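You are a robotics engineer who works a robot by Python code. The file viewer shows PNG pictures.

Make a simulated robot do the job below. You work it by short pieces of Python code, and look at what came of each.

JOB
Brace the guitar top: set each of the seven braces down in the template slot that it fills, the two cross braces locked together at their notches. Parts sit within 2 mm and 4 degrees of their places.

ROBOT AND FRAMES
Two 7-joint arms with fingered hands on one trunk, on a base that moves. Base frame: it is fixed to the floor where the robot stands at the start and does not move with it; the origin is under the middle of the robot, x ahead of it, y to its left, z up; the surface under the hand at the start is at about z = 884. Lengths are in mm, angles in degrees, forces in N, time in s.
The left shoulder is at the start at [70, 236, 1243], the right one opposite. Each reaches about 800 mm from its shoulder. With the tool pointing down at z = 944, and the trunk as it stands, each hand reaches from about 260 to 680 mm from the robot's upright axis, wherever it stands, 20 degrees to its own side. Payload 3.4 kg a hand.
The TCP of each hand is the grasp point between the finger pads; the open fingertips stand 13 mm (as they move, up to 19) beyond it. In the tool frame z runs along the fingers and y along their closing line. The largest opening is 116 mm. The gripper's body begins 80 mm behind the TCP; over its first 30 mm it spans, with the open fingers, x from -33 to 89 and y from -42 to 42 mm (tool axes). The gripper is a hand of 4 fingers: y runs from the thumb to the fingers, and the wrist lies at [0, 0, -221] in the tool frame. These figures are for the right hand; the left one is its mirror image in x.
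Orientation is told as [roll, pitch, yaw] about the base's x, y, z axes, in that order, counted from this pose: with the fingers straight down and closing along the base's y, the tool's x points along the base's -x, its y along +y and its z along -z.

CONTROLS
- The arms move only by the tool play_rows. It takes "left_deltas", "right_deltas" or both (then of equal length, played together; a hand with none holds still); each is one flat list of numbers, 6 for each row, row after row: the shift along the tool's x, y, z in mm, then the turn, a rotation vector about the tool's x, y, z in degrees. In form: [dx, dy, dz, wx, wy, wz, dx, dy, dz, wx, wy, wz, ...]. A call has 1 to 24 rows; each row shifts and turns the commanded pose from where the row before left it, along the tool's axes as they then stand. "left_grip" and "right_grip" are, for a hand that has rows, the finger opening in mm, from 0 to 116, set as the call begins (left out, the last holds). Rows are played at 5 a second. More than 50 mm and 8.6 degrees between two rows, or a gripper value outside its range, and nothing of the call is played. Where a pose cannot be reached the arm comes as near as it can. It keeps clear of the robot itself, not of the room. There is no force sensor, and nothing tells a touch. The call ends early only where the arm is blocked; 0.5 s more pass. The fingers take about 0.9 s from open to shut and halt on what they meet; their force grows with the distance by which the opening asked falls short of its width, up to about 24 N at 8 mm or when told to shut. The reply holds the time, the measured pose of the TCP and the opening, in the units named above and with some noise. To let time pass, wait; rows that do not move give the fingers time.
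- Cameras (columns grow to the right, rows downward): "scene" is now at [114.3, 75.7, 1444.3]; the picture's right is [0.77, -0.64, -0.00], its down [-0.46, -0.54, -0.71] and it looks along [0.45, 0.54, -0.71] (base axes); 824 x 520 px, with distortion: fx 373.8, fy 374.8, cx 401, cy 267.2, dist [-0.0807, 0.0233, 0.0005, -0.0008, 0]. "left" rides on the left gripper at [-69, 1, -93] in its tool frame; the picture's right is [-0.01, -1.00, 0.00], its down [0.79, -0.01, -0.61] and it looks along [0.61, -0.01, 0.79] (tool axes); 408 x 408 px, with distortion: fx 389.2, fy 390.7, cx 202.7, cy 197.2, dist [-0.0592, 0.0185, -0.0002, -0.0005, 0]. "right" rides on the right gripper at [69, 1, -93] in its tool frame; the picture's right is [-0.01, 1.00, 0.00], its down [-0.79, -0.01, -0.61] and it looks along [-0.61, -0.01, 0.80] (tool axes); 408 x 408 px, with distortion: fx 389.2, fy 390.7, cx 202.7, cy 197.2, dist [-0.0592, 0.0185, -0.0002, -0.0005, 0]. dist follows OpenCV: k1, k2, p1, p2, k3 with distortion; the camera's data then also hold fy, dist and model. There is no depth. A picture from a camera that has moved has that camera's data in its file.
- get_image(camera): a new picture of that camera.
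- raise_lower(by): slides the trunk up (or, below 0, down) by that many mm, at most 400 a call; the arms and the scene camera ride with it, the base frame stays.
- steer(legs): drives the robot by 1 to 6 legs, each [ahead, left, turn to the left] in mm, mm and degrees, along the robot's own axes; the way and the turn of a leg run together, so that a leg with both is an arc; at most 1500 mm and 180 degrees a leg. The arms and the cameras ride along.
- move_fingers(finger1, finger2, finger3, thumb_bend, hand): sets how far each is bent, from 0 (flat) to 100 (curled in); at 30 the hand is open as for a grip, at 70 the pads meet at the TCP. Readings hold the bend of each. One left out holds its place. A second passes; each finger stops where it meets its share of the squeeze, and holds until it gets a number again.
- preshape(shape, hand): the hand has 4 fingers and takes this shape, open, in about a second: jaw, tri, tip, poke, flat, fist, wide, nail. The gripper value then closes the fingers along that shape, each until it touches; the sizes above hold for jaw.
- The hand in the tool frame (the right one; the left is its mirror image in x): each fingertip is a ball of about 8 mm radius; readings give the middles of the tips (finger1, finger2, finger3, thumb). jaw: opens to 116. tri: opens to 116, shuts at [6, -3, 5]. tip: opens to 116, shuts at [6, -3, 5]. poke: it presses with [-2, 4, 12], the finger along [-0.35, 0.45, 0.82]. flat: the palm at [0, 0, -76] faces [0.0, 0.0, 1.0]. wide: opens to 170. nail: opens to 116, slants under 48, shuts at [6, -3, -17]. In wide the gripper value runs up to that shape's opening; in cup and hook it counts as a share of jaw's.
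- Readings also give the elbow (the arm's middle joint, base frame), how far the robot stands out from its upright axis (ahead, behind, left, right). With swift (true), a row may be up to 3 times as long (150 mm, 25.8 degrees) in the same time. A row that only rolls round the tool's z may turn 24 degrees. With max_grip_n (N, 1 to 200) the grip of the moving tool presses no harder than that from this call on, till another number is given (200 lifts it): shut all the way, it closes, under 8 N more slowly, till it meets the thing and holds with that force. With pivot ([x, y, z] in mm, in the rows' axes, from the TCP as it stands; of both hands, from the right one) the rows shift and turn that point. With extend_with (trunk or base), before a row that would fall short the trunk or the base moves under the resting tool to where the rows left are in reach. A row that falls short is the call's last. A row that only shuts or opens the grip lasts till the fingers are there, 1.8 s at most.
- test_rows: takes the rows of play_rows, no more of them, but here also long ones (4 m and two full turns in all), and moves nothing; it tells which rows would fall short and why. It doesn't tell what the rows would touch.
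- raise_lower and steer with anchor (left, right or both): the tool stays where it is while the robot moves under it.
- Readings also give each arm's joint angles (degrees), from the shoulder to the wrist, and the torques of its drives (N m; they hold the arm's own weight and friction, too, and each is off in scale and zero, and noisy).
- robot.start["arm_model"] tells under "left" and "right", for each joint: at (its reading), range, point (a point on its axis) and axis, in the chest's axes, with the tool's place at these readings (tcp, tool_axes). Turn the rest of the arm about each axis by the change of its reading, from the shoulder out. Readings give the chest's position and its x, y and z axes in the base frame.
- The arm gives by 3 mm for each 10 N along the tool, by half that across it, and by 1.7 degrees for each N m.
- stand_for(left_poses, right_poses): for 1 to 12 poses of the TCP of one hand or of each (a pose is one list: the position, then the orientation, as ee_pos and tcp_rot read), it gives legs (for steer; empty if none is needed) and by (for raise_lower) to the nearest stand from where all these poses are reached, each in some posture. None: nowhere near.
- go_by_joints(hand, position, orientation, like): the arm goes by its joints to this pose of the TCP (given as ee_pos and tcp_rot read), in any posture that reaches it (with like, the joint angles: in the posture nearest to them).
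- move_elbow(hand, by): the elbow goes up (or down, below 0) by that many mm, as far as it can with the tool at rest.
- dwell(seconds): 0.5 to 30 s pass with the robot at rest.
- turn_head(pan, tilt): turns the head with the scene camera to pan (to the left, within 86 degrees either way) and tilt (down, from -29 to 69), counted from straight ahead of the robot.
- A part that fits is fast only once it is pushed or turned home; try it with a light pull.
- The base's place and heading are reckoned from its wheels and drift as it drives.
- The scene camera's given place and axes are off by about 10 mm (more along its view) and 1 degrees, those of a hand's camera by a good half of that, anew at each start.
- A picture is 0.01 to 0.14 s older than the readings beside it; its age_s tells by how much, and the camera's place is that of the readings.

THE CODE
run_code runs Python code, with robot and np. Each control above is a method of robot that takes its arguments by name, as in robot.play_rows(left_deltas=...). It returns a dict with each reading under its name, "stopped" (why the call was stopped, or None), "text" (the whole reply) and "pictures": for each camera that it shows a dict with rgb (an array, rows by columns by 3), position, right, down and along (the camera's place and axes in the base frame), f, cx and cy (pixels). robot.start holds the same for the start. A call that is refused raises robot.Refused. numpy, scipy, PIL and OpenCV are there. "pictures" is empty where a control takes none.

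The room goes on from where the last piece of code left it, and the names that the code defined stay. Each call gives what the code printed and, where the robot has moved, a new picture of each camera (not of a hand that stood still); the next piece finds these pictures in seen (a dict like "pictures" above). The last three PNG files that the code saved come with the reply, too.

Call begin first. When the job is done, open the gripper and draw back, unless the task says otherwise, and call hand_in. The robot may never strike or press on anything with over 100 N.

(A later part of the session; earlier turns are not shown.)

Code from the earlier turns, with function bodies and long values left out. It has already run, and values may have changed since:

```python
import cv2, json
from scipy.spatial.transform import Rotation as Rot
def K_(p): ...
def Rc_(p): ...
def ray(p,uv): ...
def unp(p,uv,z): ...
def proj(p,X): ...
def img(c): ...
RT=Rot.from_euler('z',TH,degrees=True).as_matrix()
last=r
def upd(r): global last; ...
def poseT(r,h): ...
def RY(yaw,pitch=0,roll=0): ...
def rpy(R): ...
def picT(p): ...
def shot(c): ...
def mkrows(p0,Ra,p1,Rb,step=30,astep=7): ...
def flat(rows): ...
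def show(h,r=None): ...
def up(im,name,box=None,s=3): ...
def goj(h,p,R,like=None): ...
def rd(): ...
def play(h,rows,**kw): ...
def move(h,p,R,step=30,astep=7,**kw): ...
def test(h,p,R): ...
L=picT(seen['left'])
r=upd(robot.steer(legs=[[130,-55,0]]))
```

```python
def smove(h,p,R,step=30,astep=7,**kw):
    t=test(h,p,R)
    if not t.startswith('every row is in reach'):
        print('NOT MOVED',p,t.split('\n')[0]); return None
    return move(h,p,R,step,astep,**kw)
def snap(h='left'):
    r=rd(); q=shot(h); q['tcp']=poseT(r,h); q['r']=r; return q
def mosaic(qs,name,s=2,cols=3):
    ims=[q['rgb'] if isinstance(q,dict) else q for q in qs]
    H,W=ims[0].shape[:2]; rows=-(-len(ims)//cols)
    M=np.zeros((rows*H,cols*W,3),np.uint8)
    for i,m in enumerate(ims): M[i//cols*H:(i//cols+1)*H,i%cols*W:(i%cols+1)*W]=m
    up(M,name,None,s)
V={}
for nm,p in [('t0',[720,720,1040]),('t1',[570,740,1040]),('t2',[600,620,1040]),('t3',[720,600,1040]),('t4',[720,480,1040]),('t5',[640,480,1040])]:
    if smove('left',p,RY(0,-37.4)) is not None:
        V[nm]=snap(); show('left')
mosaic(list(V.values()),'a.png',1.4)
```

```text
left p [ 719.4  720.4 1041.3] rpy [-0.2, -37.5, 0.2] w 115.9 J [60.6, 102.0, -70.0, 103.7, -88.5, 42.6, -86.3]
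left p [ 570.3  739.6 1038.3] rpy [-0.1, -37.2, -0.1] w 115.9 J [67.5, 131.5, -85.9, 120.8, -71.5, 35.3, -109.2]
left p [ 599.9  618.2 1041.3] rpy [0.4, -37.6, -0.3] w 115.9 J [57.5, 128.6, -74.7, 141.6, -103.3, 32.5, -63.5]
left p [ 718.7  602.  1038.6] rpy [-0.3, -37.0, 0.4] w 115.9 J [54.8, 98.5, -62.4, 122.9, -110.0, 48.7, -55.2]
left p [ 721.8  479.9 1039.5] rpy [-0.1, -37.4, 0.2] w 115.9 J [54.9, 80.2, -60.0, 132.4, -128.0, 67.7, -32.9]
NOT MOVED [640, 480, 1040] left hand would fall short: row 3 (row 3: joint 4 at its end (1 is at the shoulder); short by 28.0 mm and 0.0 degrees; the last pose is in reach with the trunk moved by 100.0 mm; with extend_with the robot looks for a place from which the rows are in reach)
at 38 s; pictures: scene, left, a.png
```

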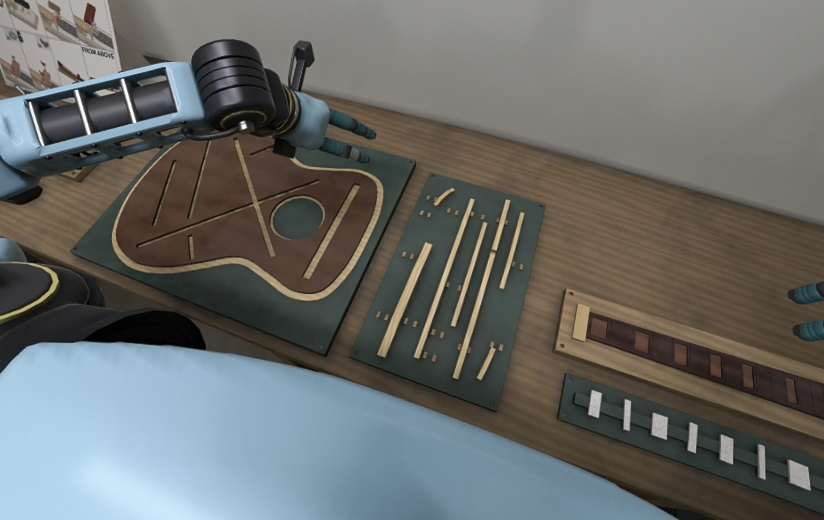

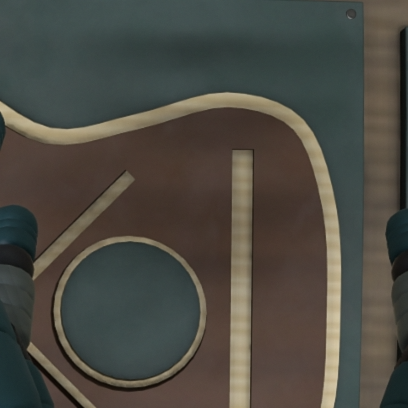

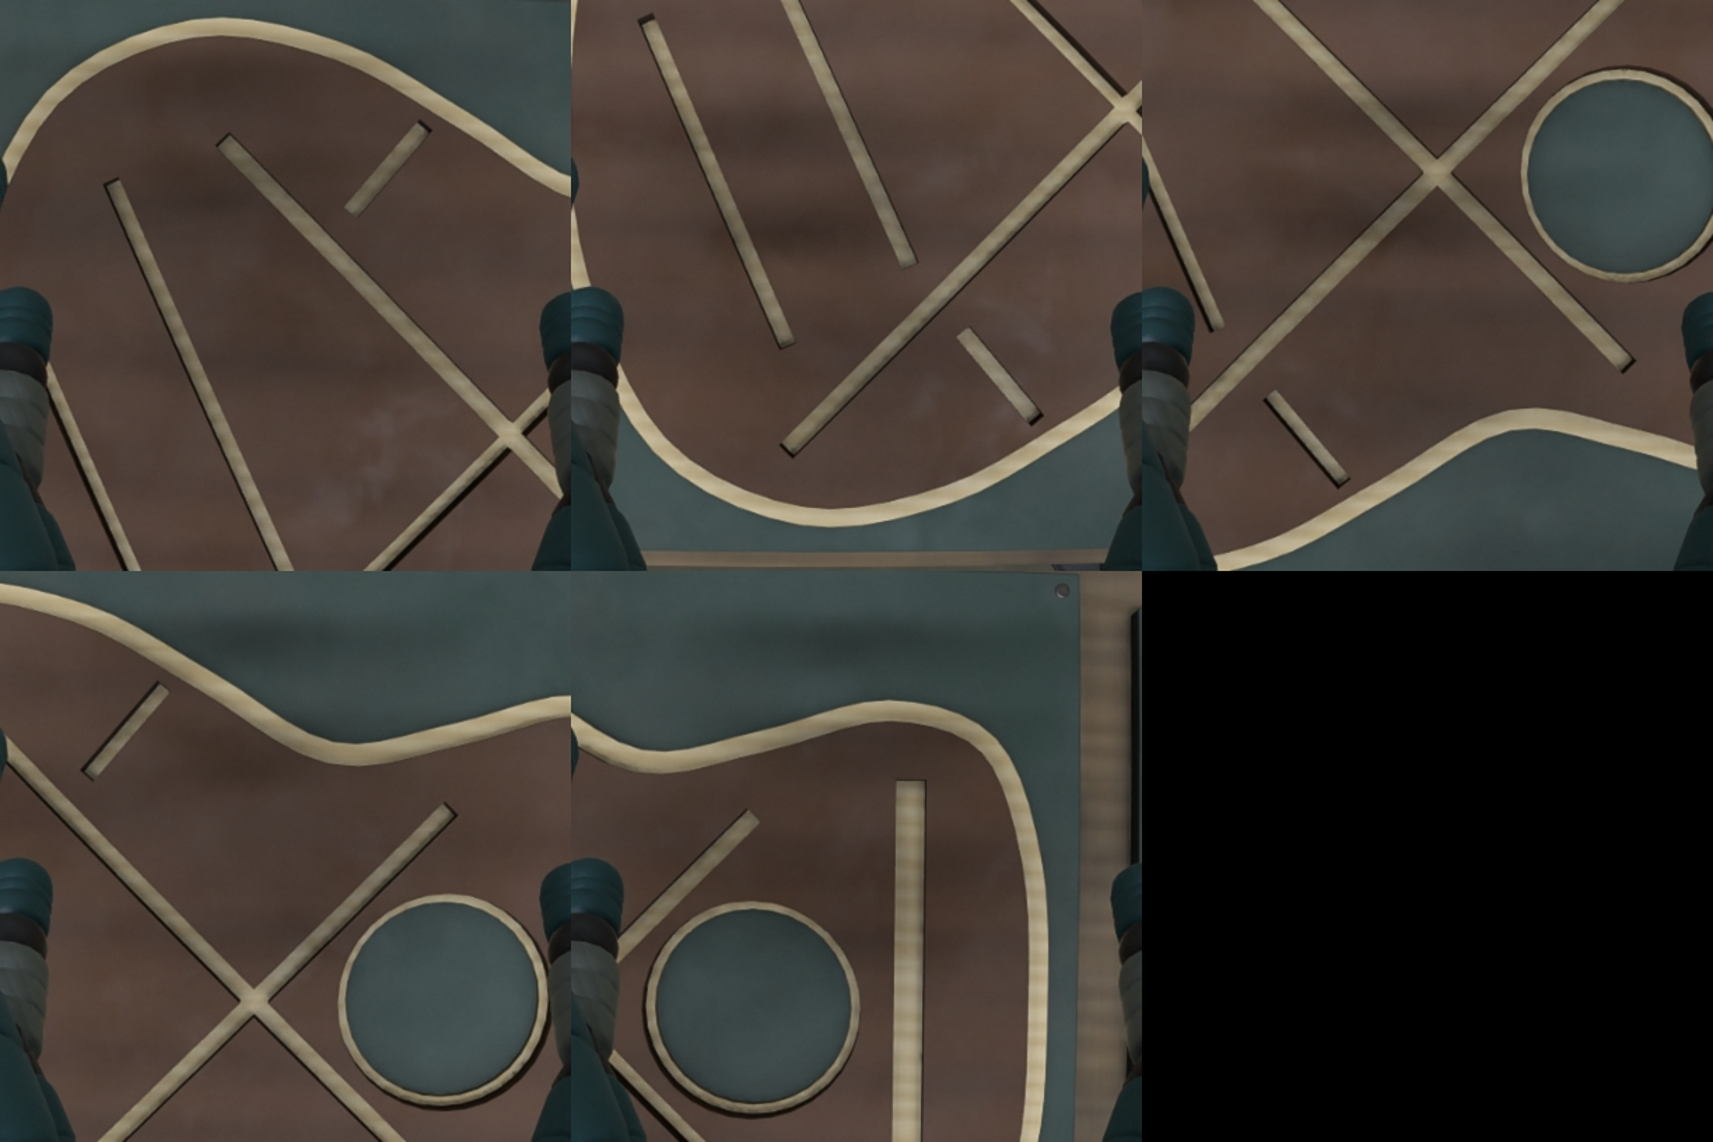

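```python
names=[]
for nm,p,pit in [('t5',[660,470,1030],-15),('b0',[760,250,1030],-37.4),('b1',[740,170,1030],-37.4),('b2',[640,220,1030],-30),('b3',[560,180,1030],-25),('b4',[600,280,1020],-15)]:
    if smove('left',p,RY(0,pit)) is not None:
        V[nm]=snap(); show('left'); names.append(nm)
mosaic([V[n] for n in names],'a.png',1.4)
```

```text
left p [ 657.1  469.7 1030.3] rpy [0.2, -15.3, -0.1] w 115.9 J [58.9, 75.7, -57.7, 130.1, -106.6, 86.7, -38.4]
left p [ 763.3  249.3 1032. ] rpy [0.4, -37.1, -0.4] w 115.9 J [70.4, 29.3, -75.9, 112.1, -140.9, 91.7, -14.8]
left p [ 740.   170.4 1030.8] rpy [-0.5, -37.8, 0.1] w 115.9 J [72.2, 14.7, -80.4, 105.7, -143.5, 95.8, -6.8]
left p [ 637.2  220.4 1028.6] rpy [-0.0, -29.9, 0.0] w 115.9 J [77.5, 25.5, -85.1, 128.1, -129.2, 101.4, 6.9]
left p [ 559.9  179.3 1027.8] rpy [-0.2, -25.1, 0.2] w 115.9 J [90.3, 12.8, -92.8, 130.0, -114.2, 98.9, 26.0]
left p [ 602.3  281.1 1021.1] rpy [0.3, -14.8, 0.1] w 115.9 J [88.9, 39.9, -90.3, 133.3, -106.3, 91.0, 3.5]
at 50 s; pictures: scene, left, a.png
```

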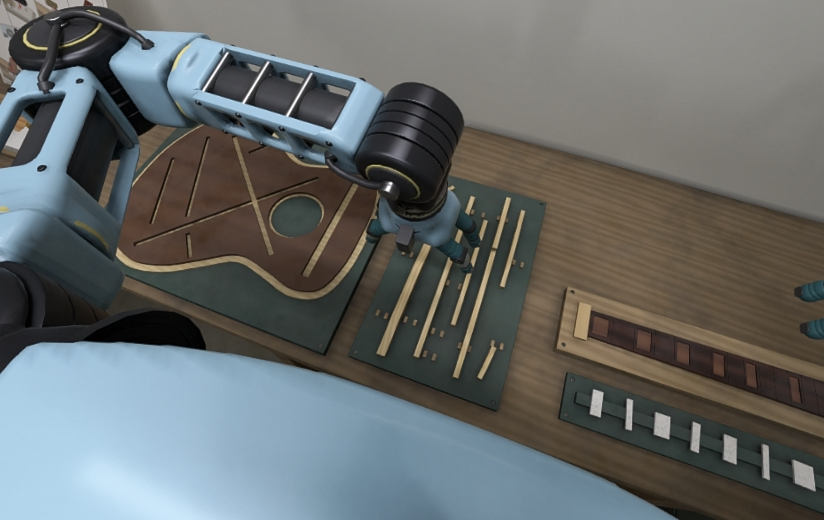

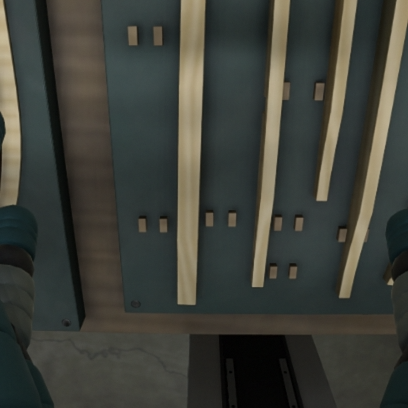

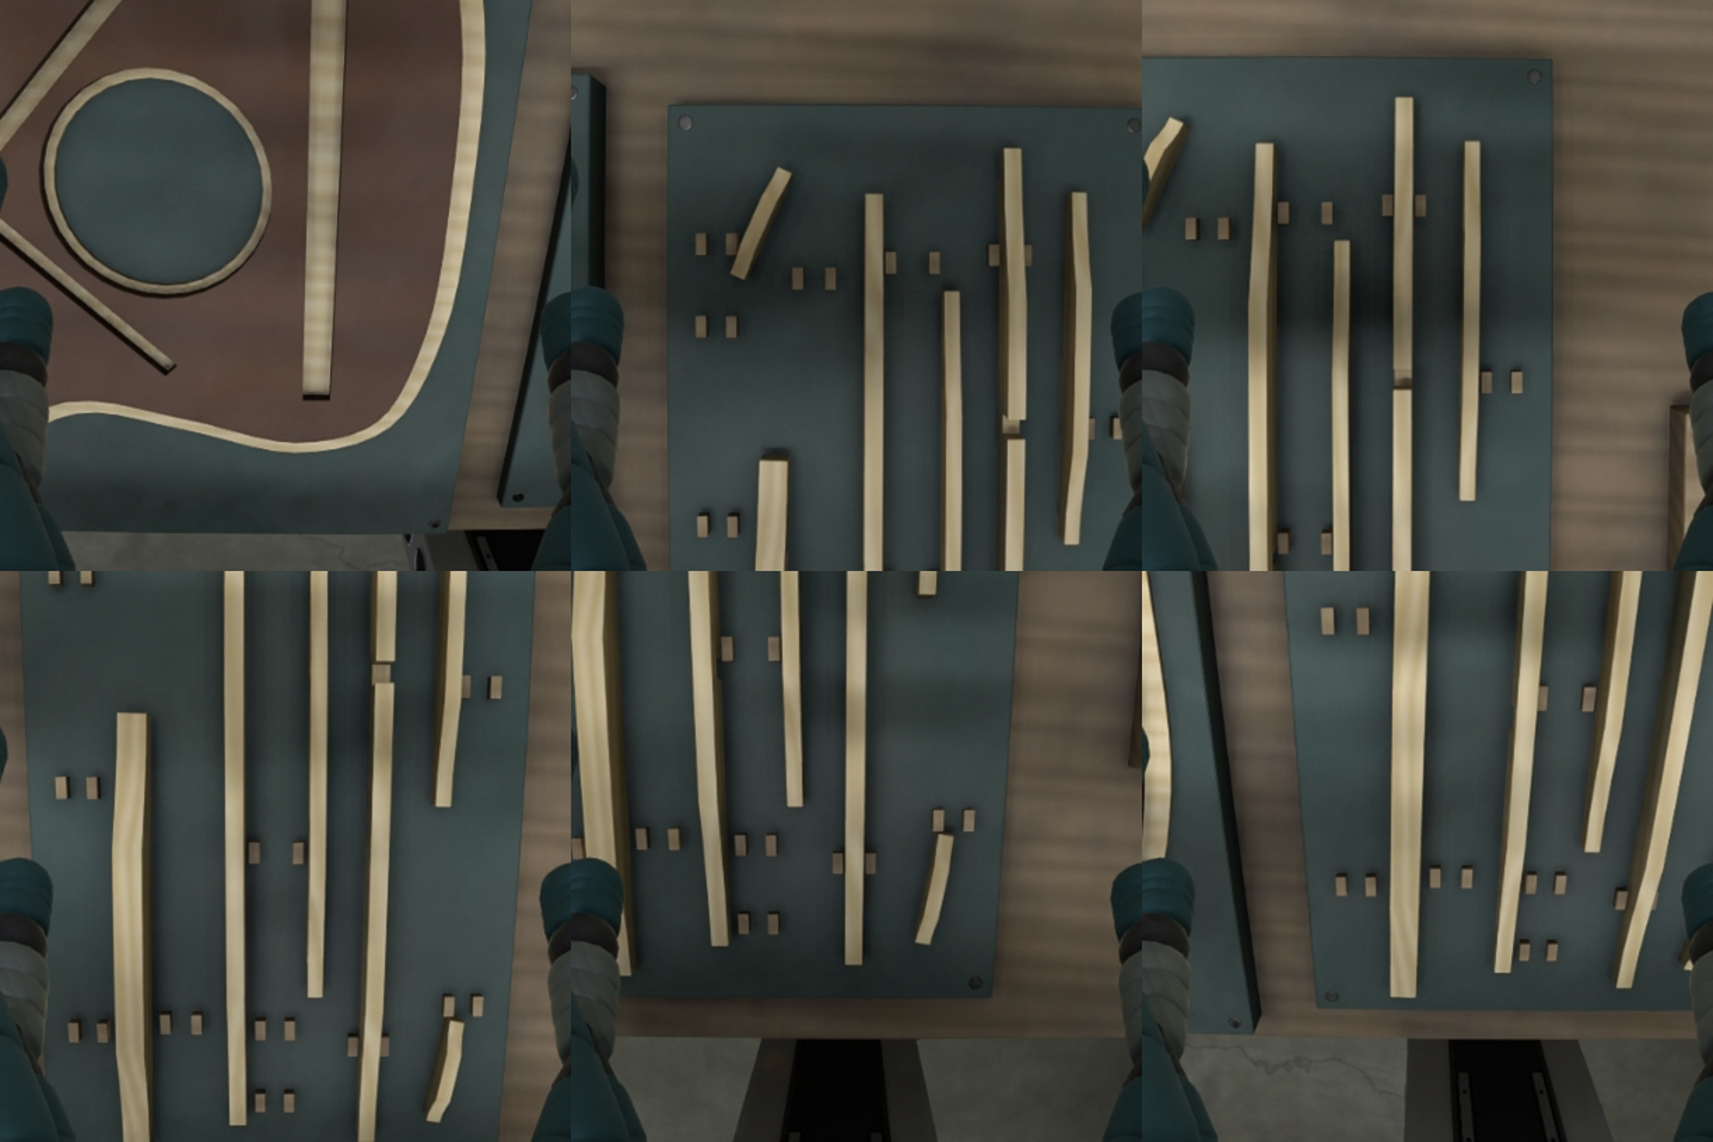

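```python
names=[]
for nm,p,R in [('s0',[600,330,1000],RY(90,0)),('s1',[740,330,1000],RY(90,0)),('s2',[740,200,990],RY(20,0)),('s3',[740,150,1000],RY(-70,0)),('s4',[580,150,1000],RY(-80,0)),('s5',[600,200,980],RY(0,0))]:
    if smove('left',p,R) is not None:
        V[nm]=snap(); show('left'); names.append(nm)
mosaic([V[n] for n in names],'a.png',1.4)
```

```text
left p [ 599.6  329.8 1000. ] rpy [-0.1, -0.2, 89.9] w 115.9 J [81.7, 49.3, -85.1, 126.9, -95.4, 92.2, 77.2]
left p [ 740.7  328.1 1000.9] rpy [-0.1, 0.3, 89.7] w 115.9 J [83.1, 35.0, -83.9, 91.2, -95.6, 91.8, 55.6]
left p [739.3 201.3 991.2] rpy [0.1, 0.1, 20.2] w 115.9 J [84.2, 12.2, -86.9, 75.9, -96.0, 90.4, -6.2]
left p [ 741.1  150.4 1000.3] rpy [-0.1, 0.2, -69.9] w 115.9 J [86.6, 1.8, -88.5, 65.5, -93.7, 89.9, -96.2]
left p [577.5 151.1 997.3] rpy [0.3, -0.2, -80.1] w 115.9 J [85.5, 11.6, -89.9, 107.6, -94.9, 90.4, -74.0]
left p [600.8 198.6 981.7] rpy [-0.1, 0.4, -0.1] w 115.9 J [81.8, 21.1, -89.0, 110.4, -97.5, 90.8, -1.0]
at 68 s; pictures: scene, left, a.png
```

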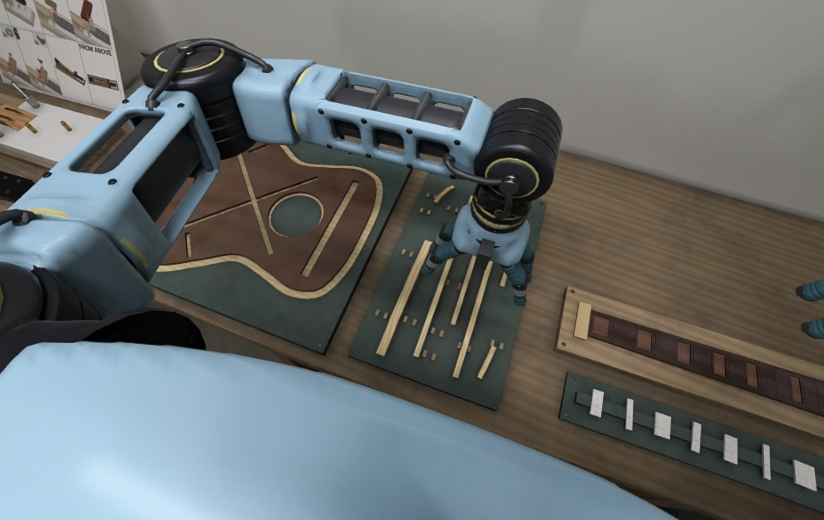

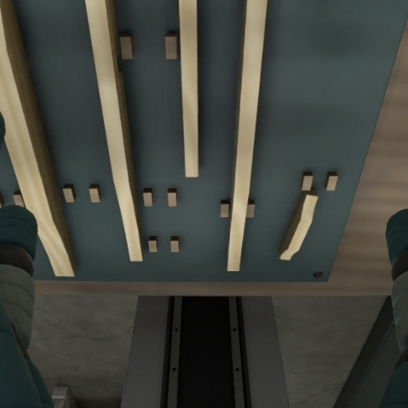

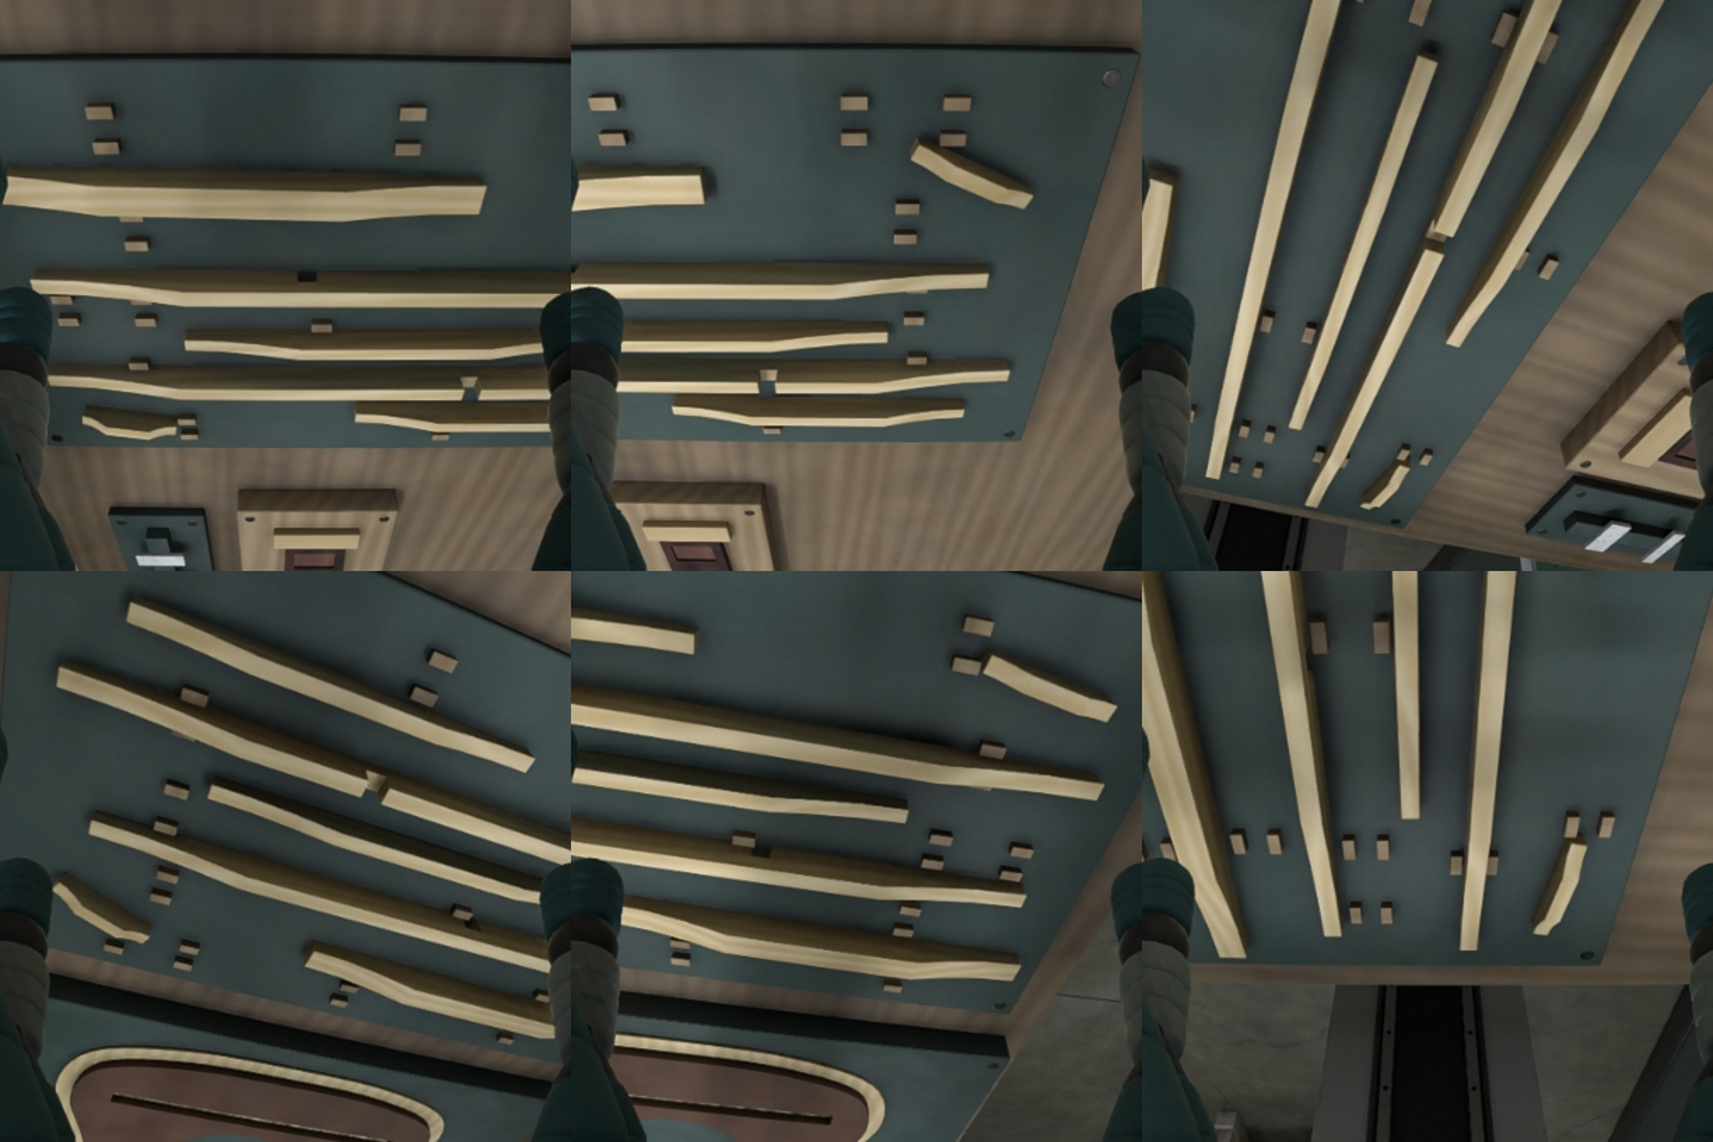

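```python
names=[]
smove('left',[650,400,1020],RY(0))
for nm,p,R in [('c0',[660,445,1000],RY(0)),('c1',[760,445,990],RY(0)),('c2',[710,540,990],RY(-45)),('c3',[610,635,990],RY(-45)),('c4',[765,645,980],RY(-48)),('c5',[740,690,990],RY(44)),('c6',[660,610,990],RY(44)),('c7',[690,740,1000],RY(23)),('c8',[630,775,1000],RY(22)),('c9',[560,680,980],RY(38)),('c10',[660,700,1010],RY(100)),('c11',[650,560,1010],RY(-100))]:
    if smove('left',p,R) is not None:
        V[nm]=snap(); show('left'); names.append(nm)
mosaic([V[n] for n in names],'a.png',1.1,4)
for n in names[:4]:
    q=V[n]; p,R=q['tcp']; print(R.T@(q['position']-p), np.round(Rot.from_matrix(R.T@Rc_(q)).as_rotvec(degrees=True),2).tolist())
```

```text
left p [ 659.   444.7 1001.6] rpy [0.3, -0.2, 0.2] w 115.9 J [81.6, 64.5, -83.7, 116.9, -94.2, 90.5, -37.6]
left p [761.1 444.8 990.5] rpy [0.1, -0.1, 0.2] w 115.9 J [82.0, 48.4, -84.5, 88.2, -95.3, 89.2, -50.2]
left p [710.3 541.1 987.9] rpy [-0.2, -0.1, -45.2] w 115.9 J [80.0, 67.8, -83.6, 98.8, -93.9, 87.5, -104.3]
left p [610.3 635.5 991.6] rpy [0.1, 0.1, -45.2] w 115.9 J [77.3, 94.3, -82.4, 113.2, -91.3, 85.0, -116.1]
left p [765.8 643.9 979.4] rpy [-0.3, 0.1, -47.6] w 115.9 J [83.2, 61.4, -86.9, 69.4, -91.9, 86.2, -129.6]
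left p [739.3 691.6 991.8] rpy [-0.3, 0.0, 43.8] w 115.9 J [81.6, 68.4, -83.0, 70.9, -92.5, 87.9, -43.9]
left p [659.3 608.1 989.4] rpy [0.1, -0.2, 43.7] w 115.9 J [78.5, 82.7, -82.6, 105.5, -92.7, 86.4, -23.4]
left p [690.8 741.5 998.8] rpy [0.0, 0.2, 23.3] w 115.9 J [79.4, 78.2, -81.0, 74.8, -91.7, 88.1, -70.2]
left p [ 629.   773.7 1000.8] rpy [0.0, 0.0, 21.9] w 115.9 J [77.0, 90.6, -80.7, 83.2, -89.5, 86.0, -75.5]
left p [560.4 682.7 979.4] rpy [-0.2, -0.2, 37.8] w 115.9 J [80.4, 105.9, -89.3, 115.1, -91.3, 80.8, -42.8]
left p [ 659.7  700.1 1008.8] rpy [0.4, -0.3, 100.1] w 115.9 J [80.5, 85.5, -81.3, 91.6, -91.0, 89.5, 16.2]
NOT MOVED [650, 560, 1010] left hand would fall short: row 18, 19, 20 (row 18: joint 6, 7 at its end (1 is at the shoulder); short by 5.0 mm and 4.0 degrees; another posture of the arm reaches the last pose; with extend_with the robot looks for a place from which the rows are in reach)
[-68.6   3.1 -91.6] [-29.12, 29.44, -86.93]
[-69.1   2.8 -92.6] [-29.18, 29.62, -86.8]
[-68.4   2.9 -93.4] [-29.01, 29.38, -87.0]
[-67.6   2.  -93.4] [-29.18, 29.5, -87.0]
at 96 s; pictures: scene, left, a.png
```

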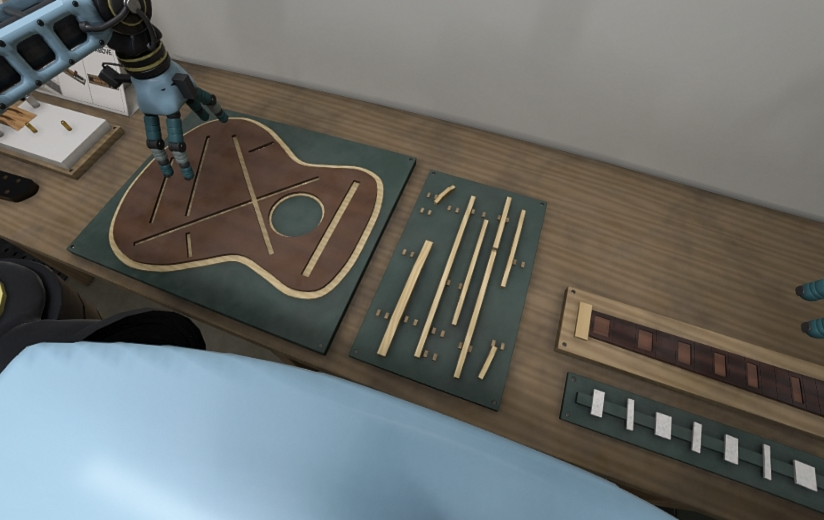

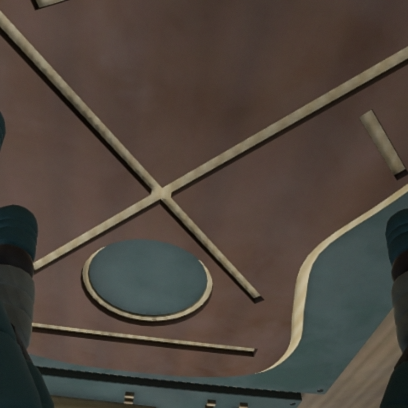

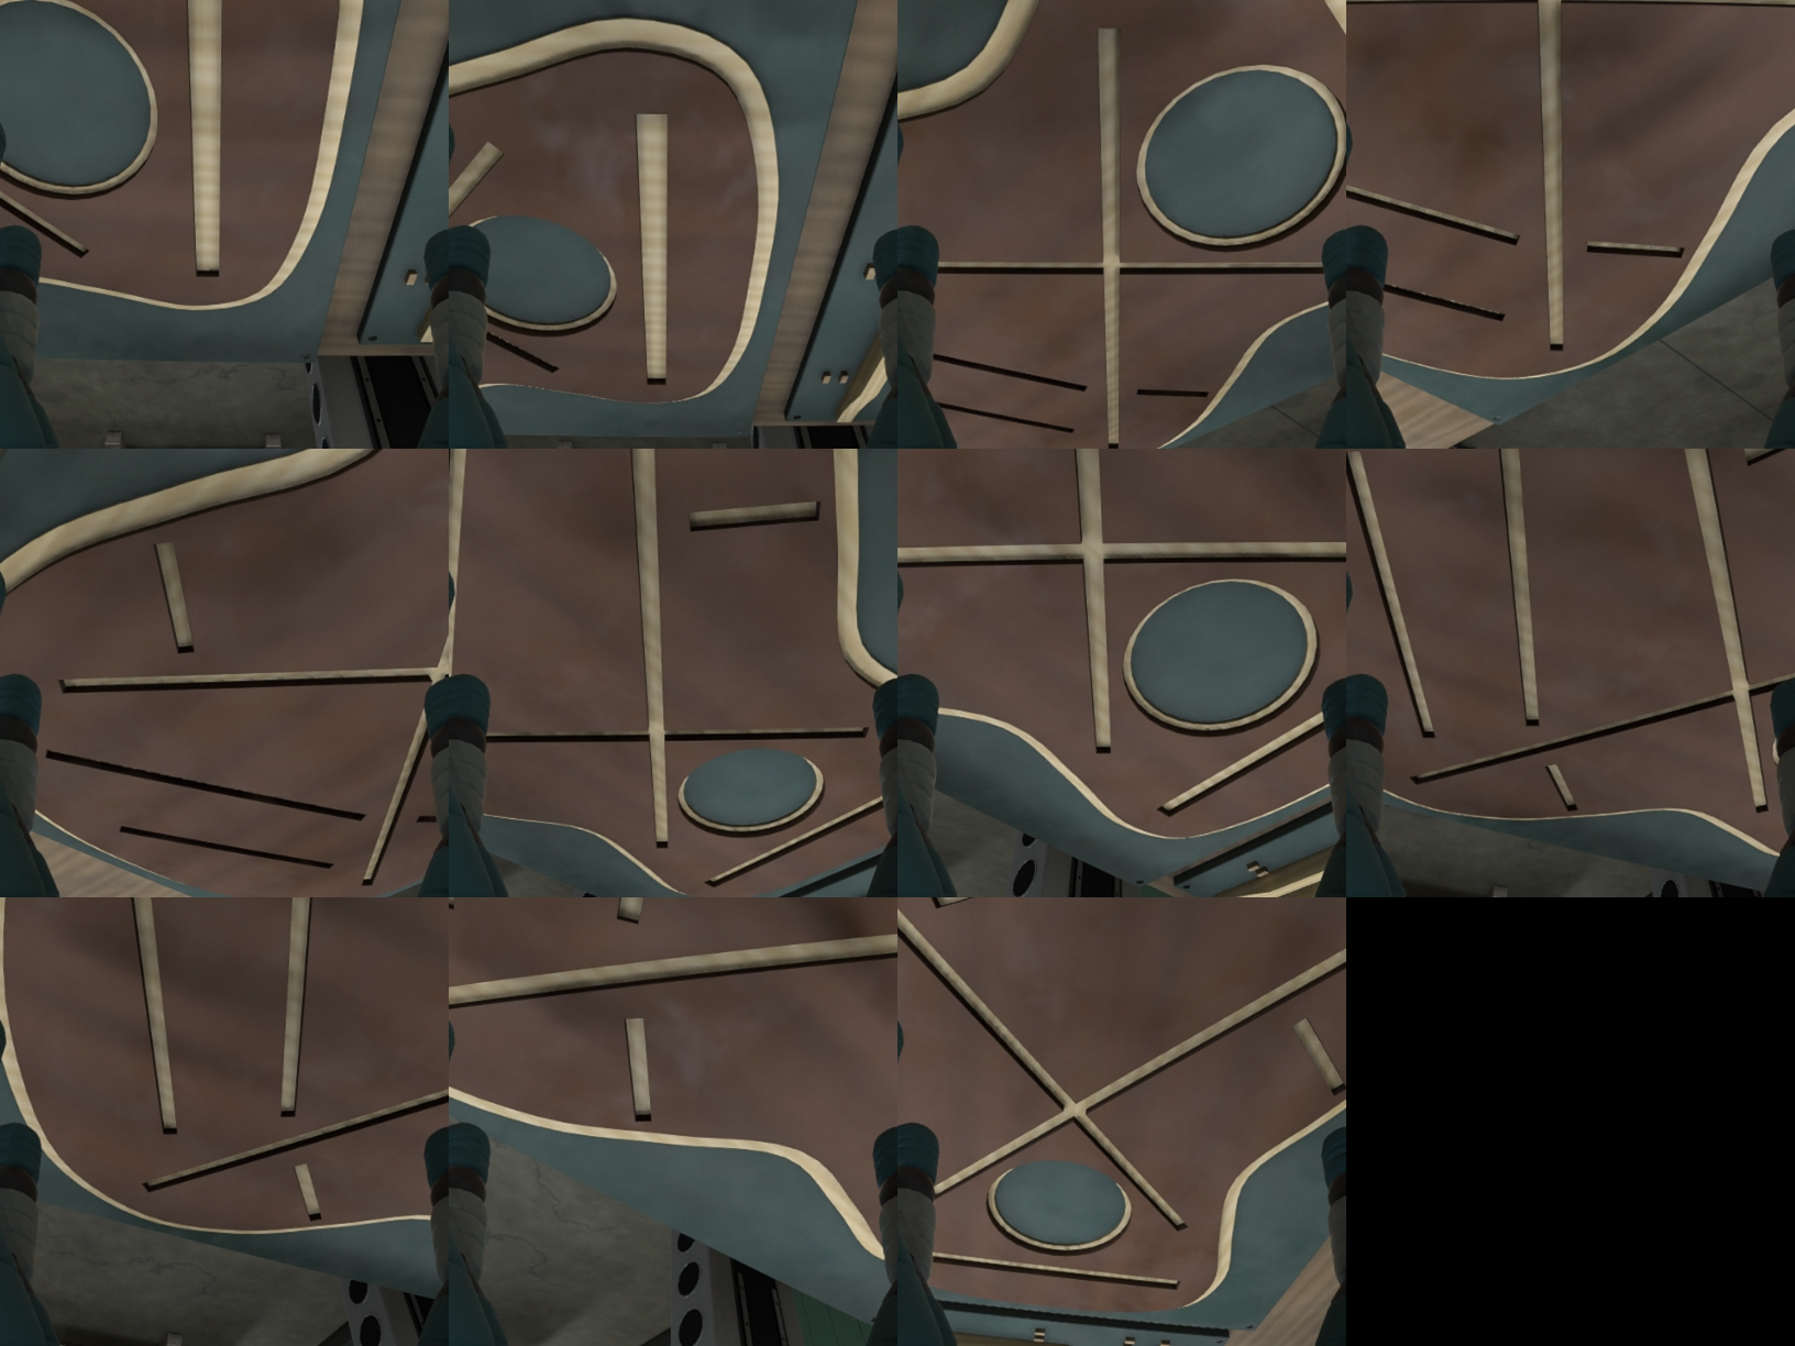

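```python
def tri(obs):
    A=np.zeros((3,3));b=np.zeros(3)
    for q,uv in obs:
        d=ray(q,[uv])[0]; M=np.eye(3)-np.outer(d,d); A+=M; b+=M@q['position']
    X=np.linalg.solve(A,b)
    return X,[np.round(proj(q,X)[0]-uv,1).tolist() for q,uv in obs]
print(tri([(V['t0'],(365,309)),(V['t1'],(395.5,78.6)),(V['t2'],(210.5,123)),(V['t3'],(181,306)),(V['c10'],(161,193))]))
print(tri([(V['t4'],(243,150)),(V['c1'],(184.5,104))]))
zt=912
E={'tone_s':[('t1',(154,245)),('t1',(54,14))],'tone_l':[('t1',(241,187)),('t0',(80,131))],'Xa':[('t2',(347,260)),('t0',(160,101))],'Xb':[('t1',(154,321)),('t3',(321,171))],'f_far':[('t0',(251,151)),('t0',(303,91))],'f_near':[('t1',(332,298)),('t1',(280,238))],'trans':[('t5',(226,284)),('t4',(243,150))]}
SL0={}
for k,v in E.items():
    P=np.array([unp(V[n],[uv],zt)[0] for n,uv in v]); d=P[1]-P[0]
    SL0[k]=[*P.mean(0)[:2],np.degrees(np.arctan2(d[1],d[0])),np.linalg.norm(d),{'trans':14,'Xa':9,'Xb':9}.get(k,8)]
    print(k,np.array(SL0[k]))
```

```text
(array([646.3, 614.2, 903.5]), [[-4.1, -2.6], [-2.4, -0.4], [-0.4, 0.3], [1.5, -1.0], [-4.2, 5.1]])
(array([751.2, 454.8, 906.5]), [[-1.1, -0.3], [1.4, 0.4]])
tone_s [610.6 801.7  23.8 158.3   8. ]
tone_l [666.4 757.1  24.2 202.    8. ]
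Xa [668.4 637.4  45.3 311.4   9. ]
Xb [611.8 649.  -44.9 342.3   9. ]
f_far [766.4 673.5 -40.5  50.9   8. ]
f_near [523.7 674.4  41.4  50.5   8. ]
trans [648.4 454.6   0.1 203.9  14. ]
at 96 s; pictures: none, as the robot has not moved
```

```python
from scipy.optimize import least_squares
from scipy.ndimage import map_coordinates, gaussian_filter1d
from scipy.sparse import lil_matrix
def nrays(q,uv):
    n=cv2.undistortPointsIter(np.array(uv,float).reshape(-1,1,2),K_(q),np.array(q['dist'],float),None,None,(3,50,1e-9)).reshape(-1,2)
    return np.c_[n,np.ones(len(n))]
def corr(q,he,dv=np.zeros(6)):
    R=Rc_(q); o=dict(q)
    o['position']=q['position']+R@(he[:3]+dv[:3]); R2=R@Rot.from_rotvec(np.radians(he[3:6]+dv[3:])).as_matrix()
    o['right'],o['down'],o['along']=R2.T
    return o
def gray(q):
    if 'g' not in q: q['g']=q['rgb'].astype(float)@[.4,.5,.1]
    return q['g']
def fingermask(uv):
    x,y=uv.T
    return ((y>100)&((x<12)|(x>400)))|((y>198)&((x<45)|(x>380)))|((y>330)&((x<62)|(x>362)))
def findedges(q,P,Pin,rng,thr=8,mask=fingermask):
    # P 3D pts on edge, direction t along; Pin: pts displaced toward the light side. returns px
    a=proj(q,P); b=proj(q,Pin)
    t=np.gradient(a,axis=0); t/=np.linalg.norm(t,axis=1)[:,None]+1e-9
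    n=np.c_[-t[:,1],t[:,0]]; n*=np.sign(((b-a)*n).sum(1))[:,None]
    s=np.arange(-rng-2,rng+2.01,.25)
    ok=(a>4).all(1)&(a[:,0]<q['rgb'].shape[1]-5)&(a[:,1]<q['rgb'].shape[0]-5)&(((P-q['position'])@q['along'])>30)
    if mask: ok&=~mask(a)
    out=[]
    for i in np.where(ok)[0]:
        pr=0
        for o in(-.7,0,.7):
            xy=a[i]+o*t[i]+s[:,None]*n[i]; pr=pr+map_coordinates(gray(q),[xy[:,1],xy[:,0]],order=1,mode='nearest')/3
        g=gaussian_filter1d(pr,2,order=1)*4
        gg=g.copy(); gg[np.abs(s)>rng]=-1e9
        j=int(np.argmax(gg))
        if g[j]<thr or abs(s[j])>rng-.3: continue
        den=g[j-1]-2*g[j]+g[j+1]
        off=s[j]+(.25*.5*(g[j-1]-g[j+1])/den if den<0 else 0)
        out.append(a[i]+off*n[i])
    return np.array(out).reshape(-1,2)
def slot_edge(s,e):
    c=np.array([s[0],s[1],0]); a=np.radians(s[2]); d=np.array([np.cos(a),np.sin(a),0]); n=np.array([-d[1],d[0],0])
    if e==0: return c+n*s[4]/2,d,-n,s[3]
    if e==1: return c-n*s[4]/2,d,n,s[3]
    if e==2: return c+d*s[3]/2,n,-d,s[4]
    return c-d*s[3]/2,n,d,s[4]
SN=list(SL0); SL={k:np.array(v,float) for k,v in SL0.items()}
def slot_obs(q,SL,zt,zb,rng,names=None,mask=fingermask):
    obs=[]
    for k in names or SN:
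        s=SL[k]
        for e in range(4):
            m,t,nin,Ln=slot_edge(s,e)
            wall=(q['position']-m)@nin>0
            z=zb if wall else zt
            ts=np.arange(-Ln/2+6,Ln/2-5.9,4) if e<2 else np.linspace(-Ln/2+2.5,Ln/2-2.5,4)
            P=m+ts[:,None]*t+[0,0,z]
            if e<2:
                lat=abs((q['position']-np.r_[s[:2],0])@nin)/(q['position'][2]-zt)
                if (s[4]-lat*(zt-zb))<4: continue
                if k in('Xa','Xb'): P=P[np.linalg.norm(P[:,:2]-XC,axis=1)>14]
            else:
                lat=abs((q['position']-m)@t)/(q['position'][2]-zt)
                if lat*(zt-zb)>2: continue
            if len(P)<3: continue
            uv=findedges(q,P,P+nin*2,rng,mask=mask)
            if len(uv)>=2: obs.append((k,e,wall,nrays(q,uv)))
    return obs
def line_res(o,R,m,t,rays):
    n=R.T@np.cross(m-o,t); return rays@n/np.hypot(n[0],n[1])*390
TV=[n for n in V if n[0] in 'tc']
he=np.zeros(6); zt=906.; zb=902.; DV={n:np.zeros(6) for n in V}; XC=np.array([646.,614.])
for k,v in E.items():
    P=np.array([unp(V[n],[uv],zt)[0] for n,uv in v]); d=P[1]-P[0]
    SL[k][:4]=[*P.mean(0)[:2],np.degrees(np.arctan2(d[1],d[0])),np.linalg.norm(d)]
def ba(rng,sp=None,fs=1.0):
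    global he,zt,zb
    O={n:slot_obs(corr(V[n],he,DV[n]),SL,zt,zb,rng) for n in TV}
    RC={n:Rc_(V[n]) for n in TV}
    x0=np.r_[he,zt,zb,np.concatenate([SL[k] for k in SN]),np.concatenate([DV[n] for n in TV]) if sp else []]
    def f(x):
        S={k:x[8+5*i:13+5*i] for i,k in enumerate(SN)}; ED={(k,e):slot_edge(S[k],e) for k in SN for e in range(4)}
        out=[]
        for i,n in enumerate(TV):
            dv=x[43+6*i:49+6*i] if sp else np.zeros(6)
            o=V[n]['position']+RC[n]@(x[:3]+dv[:3]); R=RC[n]@Rot.from_rotvec(np.radians(x[3:6]+dv[3:])).as_matrix()
            for k,e,wall,rays in O[n]:
                m,t,_,_=ED[k,e]; out.append(line_res(o,R,m+[0,0,x[7] if wall else x[6]],t,rays))
            if sp: out.append(dv/np.array([sp[0]]*3+[sp[1]]*3)*.5)
        out.append(x[:6]/[8,8,8,1,1,1]*.5)
        return np.concatenate(out)
    r=least_squares(f,x0,loss='soft_l1',f_scale=fs,max_nfev=15,x_scale='jac')
    x=r.x; he=x[:6]; zt,zb=x[6:8]
    for i,k in enumerate(SN): SL[k]=x[8+5*i:13+5*i]
    if sp:
        for i,n in enumerate(TV): DV[n]=x[43+6*i:49+6*i]
    print('n',len(r.fun),'med',np.median(np.abs(r.fun)).round(3),'rms',r.fun.std().round(3),'he',np.round(he,2).tolist(),'z',round(zt,2),round(zb,2))
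for rng in (12,8,4): ba(rng)
for k in SN: print(k,np.round(SL[k],2).tolist())
```

```text
n 3884 med 0.679 rms 2.362 he [-2.63, -0.69, 3.51, -0.12, -0.07, -0.21] z 906.85 900.87
n 3427 med 0.574 rms 1.006 he [-2.83, -0.86, 3.77, -0.15, -0.05, -0.2] z 906.02 900.85
n 3500 med 0.585 rms 0.822 he [-2.91, -0.8, 3.67, -0.15, -0.04, -0.22] z 906.2 901.0
tone_s [611.09, 805.71, 24.01, 162.96, 7.84]
tone_l [666.73, 760.6, 24.61, 205.63, 7.89]
Xa [668.59, 640.62, 45.24, 315.84, 8.78]
Xb [611.92, 651.64, -44.82, 346.55, 8.74]
f_far [770.08, 675.15, -40.3, 59.72, 7.85]
f_near [523.55, 676.44, 40.62, 53.36, 7.82]
trans [646.06, 458.17, 0.11, 210.22, 13.66]
at 96 s; pictures: none, as the robot has not moved
```

```python
ba(5,sp=(1,.15),fs=.4); ba(3,sp=(1,.15),fs=.3)
for k in SN: print(k,np.round(SL[k],2).tolist())
for n in TV:
    q=V[n]; p,R=q['tcp']; Rc=Rc_(q)
    print(n,'dpos(T)',Rc@DV[n][:3],'drot(T)',np.round(Rc@DV[n][3:],2).tolist(),'| cam-tcp',R@(R.T@(q['position']-p)-[-69,1,-93]))
def draw(q,polys,s=3,box=None,col=(255,0,0)):
    im=q['rgb']; box=box or (0,0,im.shape[1],im.shape[0])
    im=cv2.resize(im[box[1]:box[3],box[0]:box[2]],None,fx=s,fy=s,interpolation=cv2.INTER_CUBIC)
    for P in polys:
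        c=col
        if isinstance(P,tuple): P,c=P
        P=np.array(P,float); Q=np.concatenate([np.linspace(P[i],P[i+1],20) for i in range(len(P)-1)])
        cc=(Q-q['position'])@Rc_(q); ok=(cc[:,2]>20)&(np.hypot(cc[:,0],cc[:,1])<1.6*cc[:,2])
        uv=(proj(q,Q)-box[:2]+.5)*s-.5
        for i in range(len(Q)-1):
            if ok[i] and ok[i+1]: cv2.line(im,tuple(int(x) for x in uv[i]*16),tuple(int(x) for x in uv[i+1]*16),c,1,cv2.LINE_AA,4)
    return im
def rect(s,z):
    a=np.radians(s[2]); d=np.array([np.cos(a),np.sin(a),0]); n=np.array([-d[1],d[0],0]); c=np.array([s[0],s[1],z])
    return np.array([c+i*d*s[3]/2+j*n*s[4]/2 for i,j in[(1,1),(1,-1),(-1,-1),(-1,1),(1,1)]])
mosaic([draw(corr(V[n],he,DV[n]),[rect(SL[k],zt) for k in SN],2) for n in('t0','t1','c4','c9')],'a.png',1,2)
```

```text
n 3594 med 0.071 rms 0.276 he [-3.29, -0.7, 3.35, -0.13, 0.04, -0.08] z 906.53 901.34
n 3588 med 0.07 rms 0.117 he [-3.52, -0.58, 3.15, -0.12, 0.07, -0.11] z 906.7 901.51
tone_s [611.43, 805.6, 23.85, 162.56, 7.81]
tone_l [667.1, 760.76, 24.57, 206.29, 7.78]
Xa [668.79, 641.22, 45.13, 316.04, 8.77]
Xb [612.19, 651.65, -44.86, 346.19, 8.77]
f_far [770.36, 675.32, -40.25, 59.85, 7.76]
f_near [523.68, 676.88, 40.5, 53.25, 7.81]
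trans [646.24, 458.03, 0.12, 210.87, 13.69]
t0 dpos(T) [ 0.1  0.8 -1.5] drot(T) [0.01, -0.14, -0.11] | cam-tcp [-0.1  0.7  0.7]
t1 dpos(T) [ 0.3 -0.7 -0.6] drot(T) [0.14, -0.01, -0.01] | cam-tcp [-0.6  0.7  0.1]
t2 dpos(T) [-0.1  0.5 -0.1] drot(T) [0.07, -0.01, 0.04] | cam-tcp [-0.4  0.7 -0.1]
t3 dpos(T) [0.1 0.2 1.3] drot(T) [-0.04, -0.06, -0.03] | cam-tcp [-0.4  0.8 -1. ]
t4 dpos(T) [-0.   0.3  0.6] drot(T) [0.01, -0.02, 0.01] | cam-tcp [0.2 0.1 0.6]
t5 dpos(T) [-0.6  0.2  0.3] drot(T) [0.03, 0.11, 0.04] | cam-tcp [3.2 1.2 0.1]
c0 dpos(T) [ 0.3 -0.8  0.4] drot(T) [-0.03, -0.01, 0.08] | cam-tcp [-0.4  2.1 -1.3]
c1 dpos(T) [ 0.2 -0.5 -0.7] drot(T) [-0.05, 0.01, 0.07] | cam-tcp [ 0.1  1.8 -0.4]
c2 dpos(T) [-0.7 -0.2 -0.3] drot(T) [0.04, 0.05, 0.02] | cam-tcp [0.9 1.8 0.4]
c3 dpos(T) [ 0.  -0.2  0.2] drot(T) [-0.03, -0.07, -0.02] | cam-tcp [-0.3  1.8  0.4]
c4 dpos(T) [0.3 0.1 0. ] drot(T) [0.06, 0.05, 0.02] | cam-tcp [-0.4  0.2 -0.4]
c5 dpos(T) [-0.3  0.2  0.1] drot(T) [-0.05, 0.14, 0.06] | cam-tcp [ 0.2  0.3 -0.4]
c6 dpos(T) [-0.2  0.4 -0.5] drot(T) [0.03, -0.1, -0.01] | cam-tcp [1.3 1.6 0.4]
c7 dpos(T) [-0.2 -0.4  0.1] drot(T) [-0.11, 0.02, 0.01] | cam-tcp [-0.  1.  0.]
c8 dpos(T) [0.9 0.3 0.3] drot(T) [-0.0, -0.06, -0.08] | cam-tcp [-0.4  0.7 -1.2]
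c9 dpos(T) [-0.1 -0.   0.6] drot(T) [0.03, 0.01, -0.02] | cam-tcp [ 1.4  1.  -0.4]
c10 dpos(T) [ 0.2 -0.3 -0.1] drot(T) [-0.05, -0.02, 0.02] | cam-tcp [1.  1.2 1. ]
at 96 s; pictures: a.png
```

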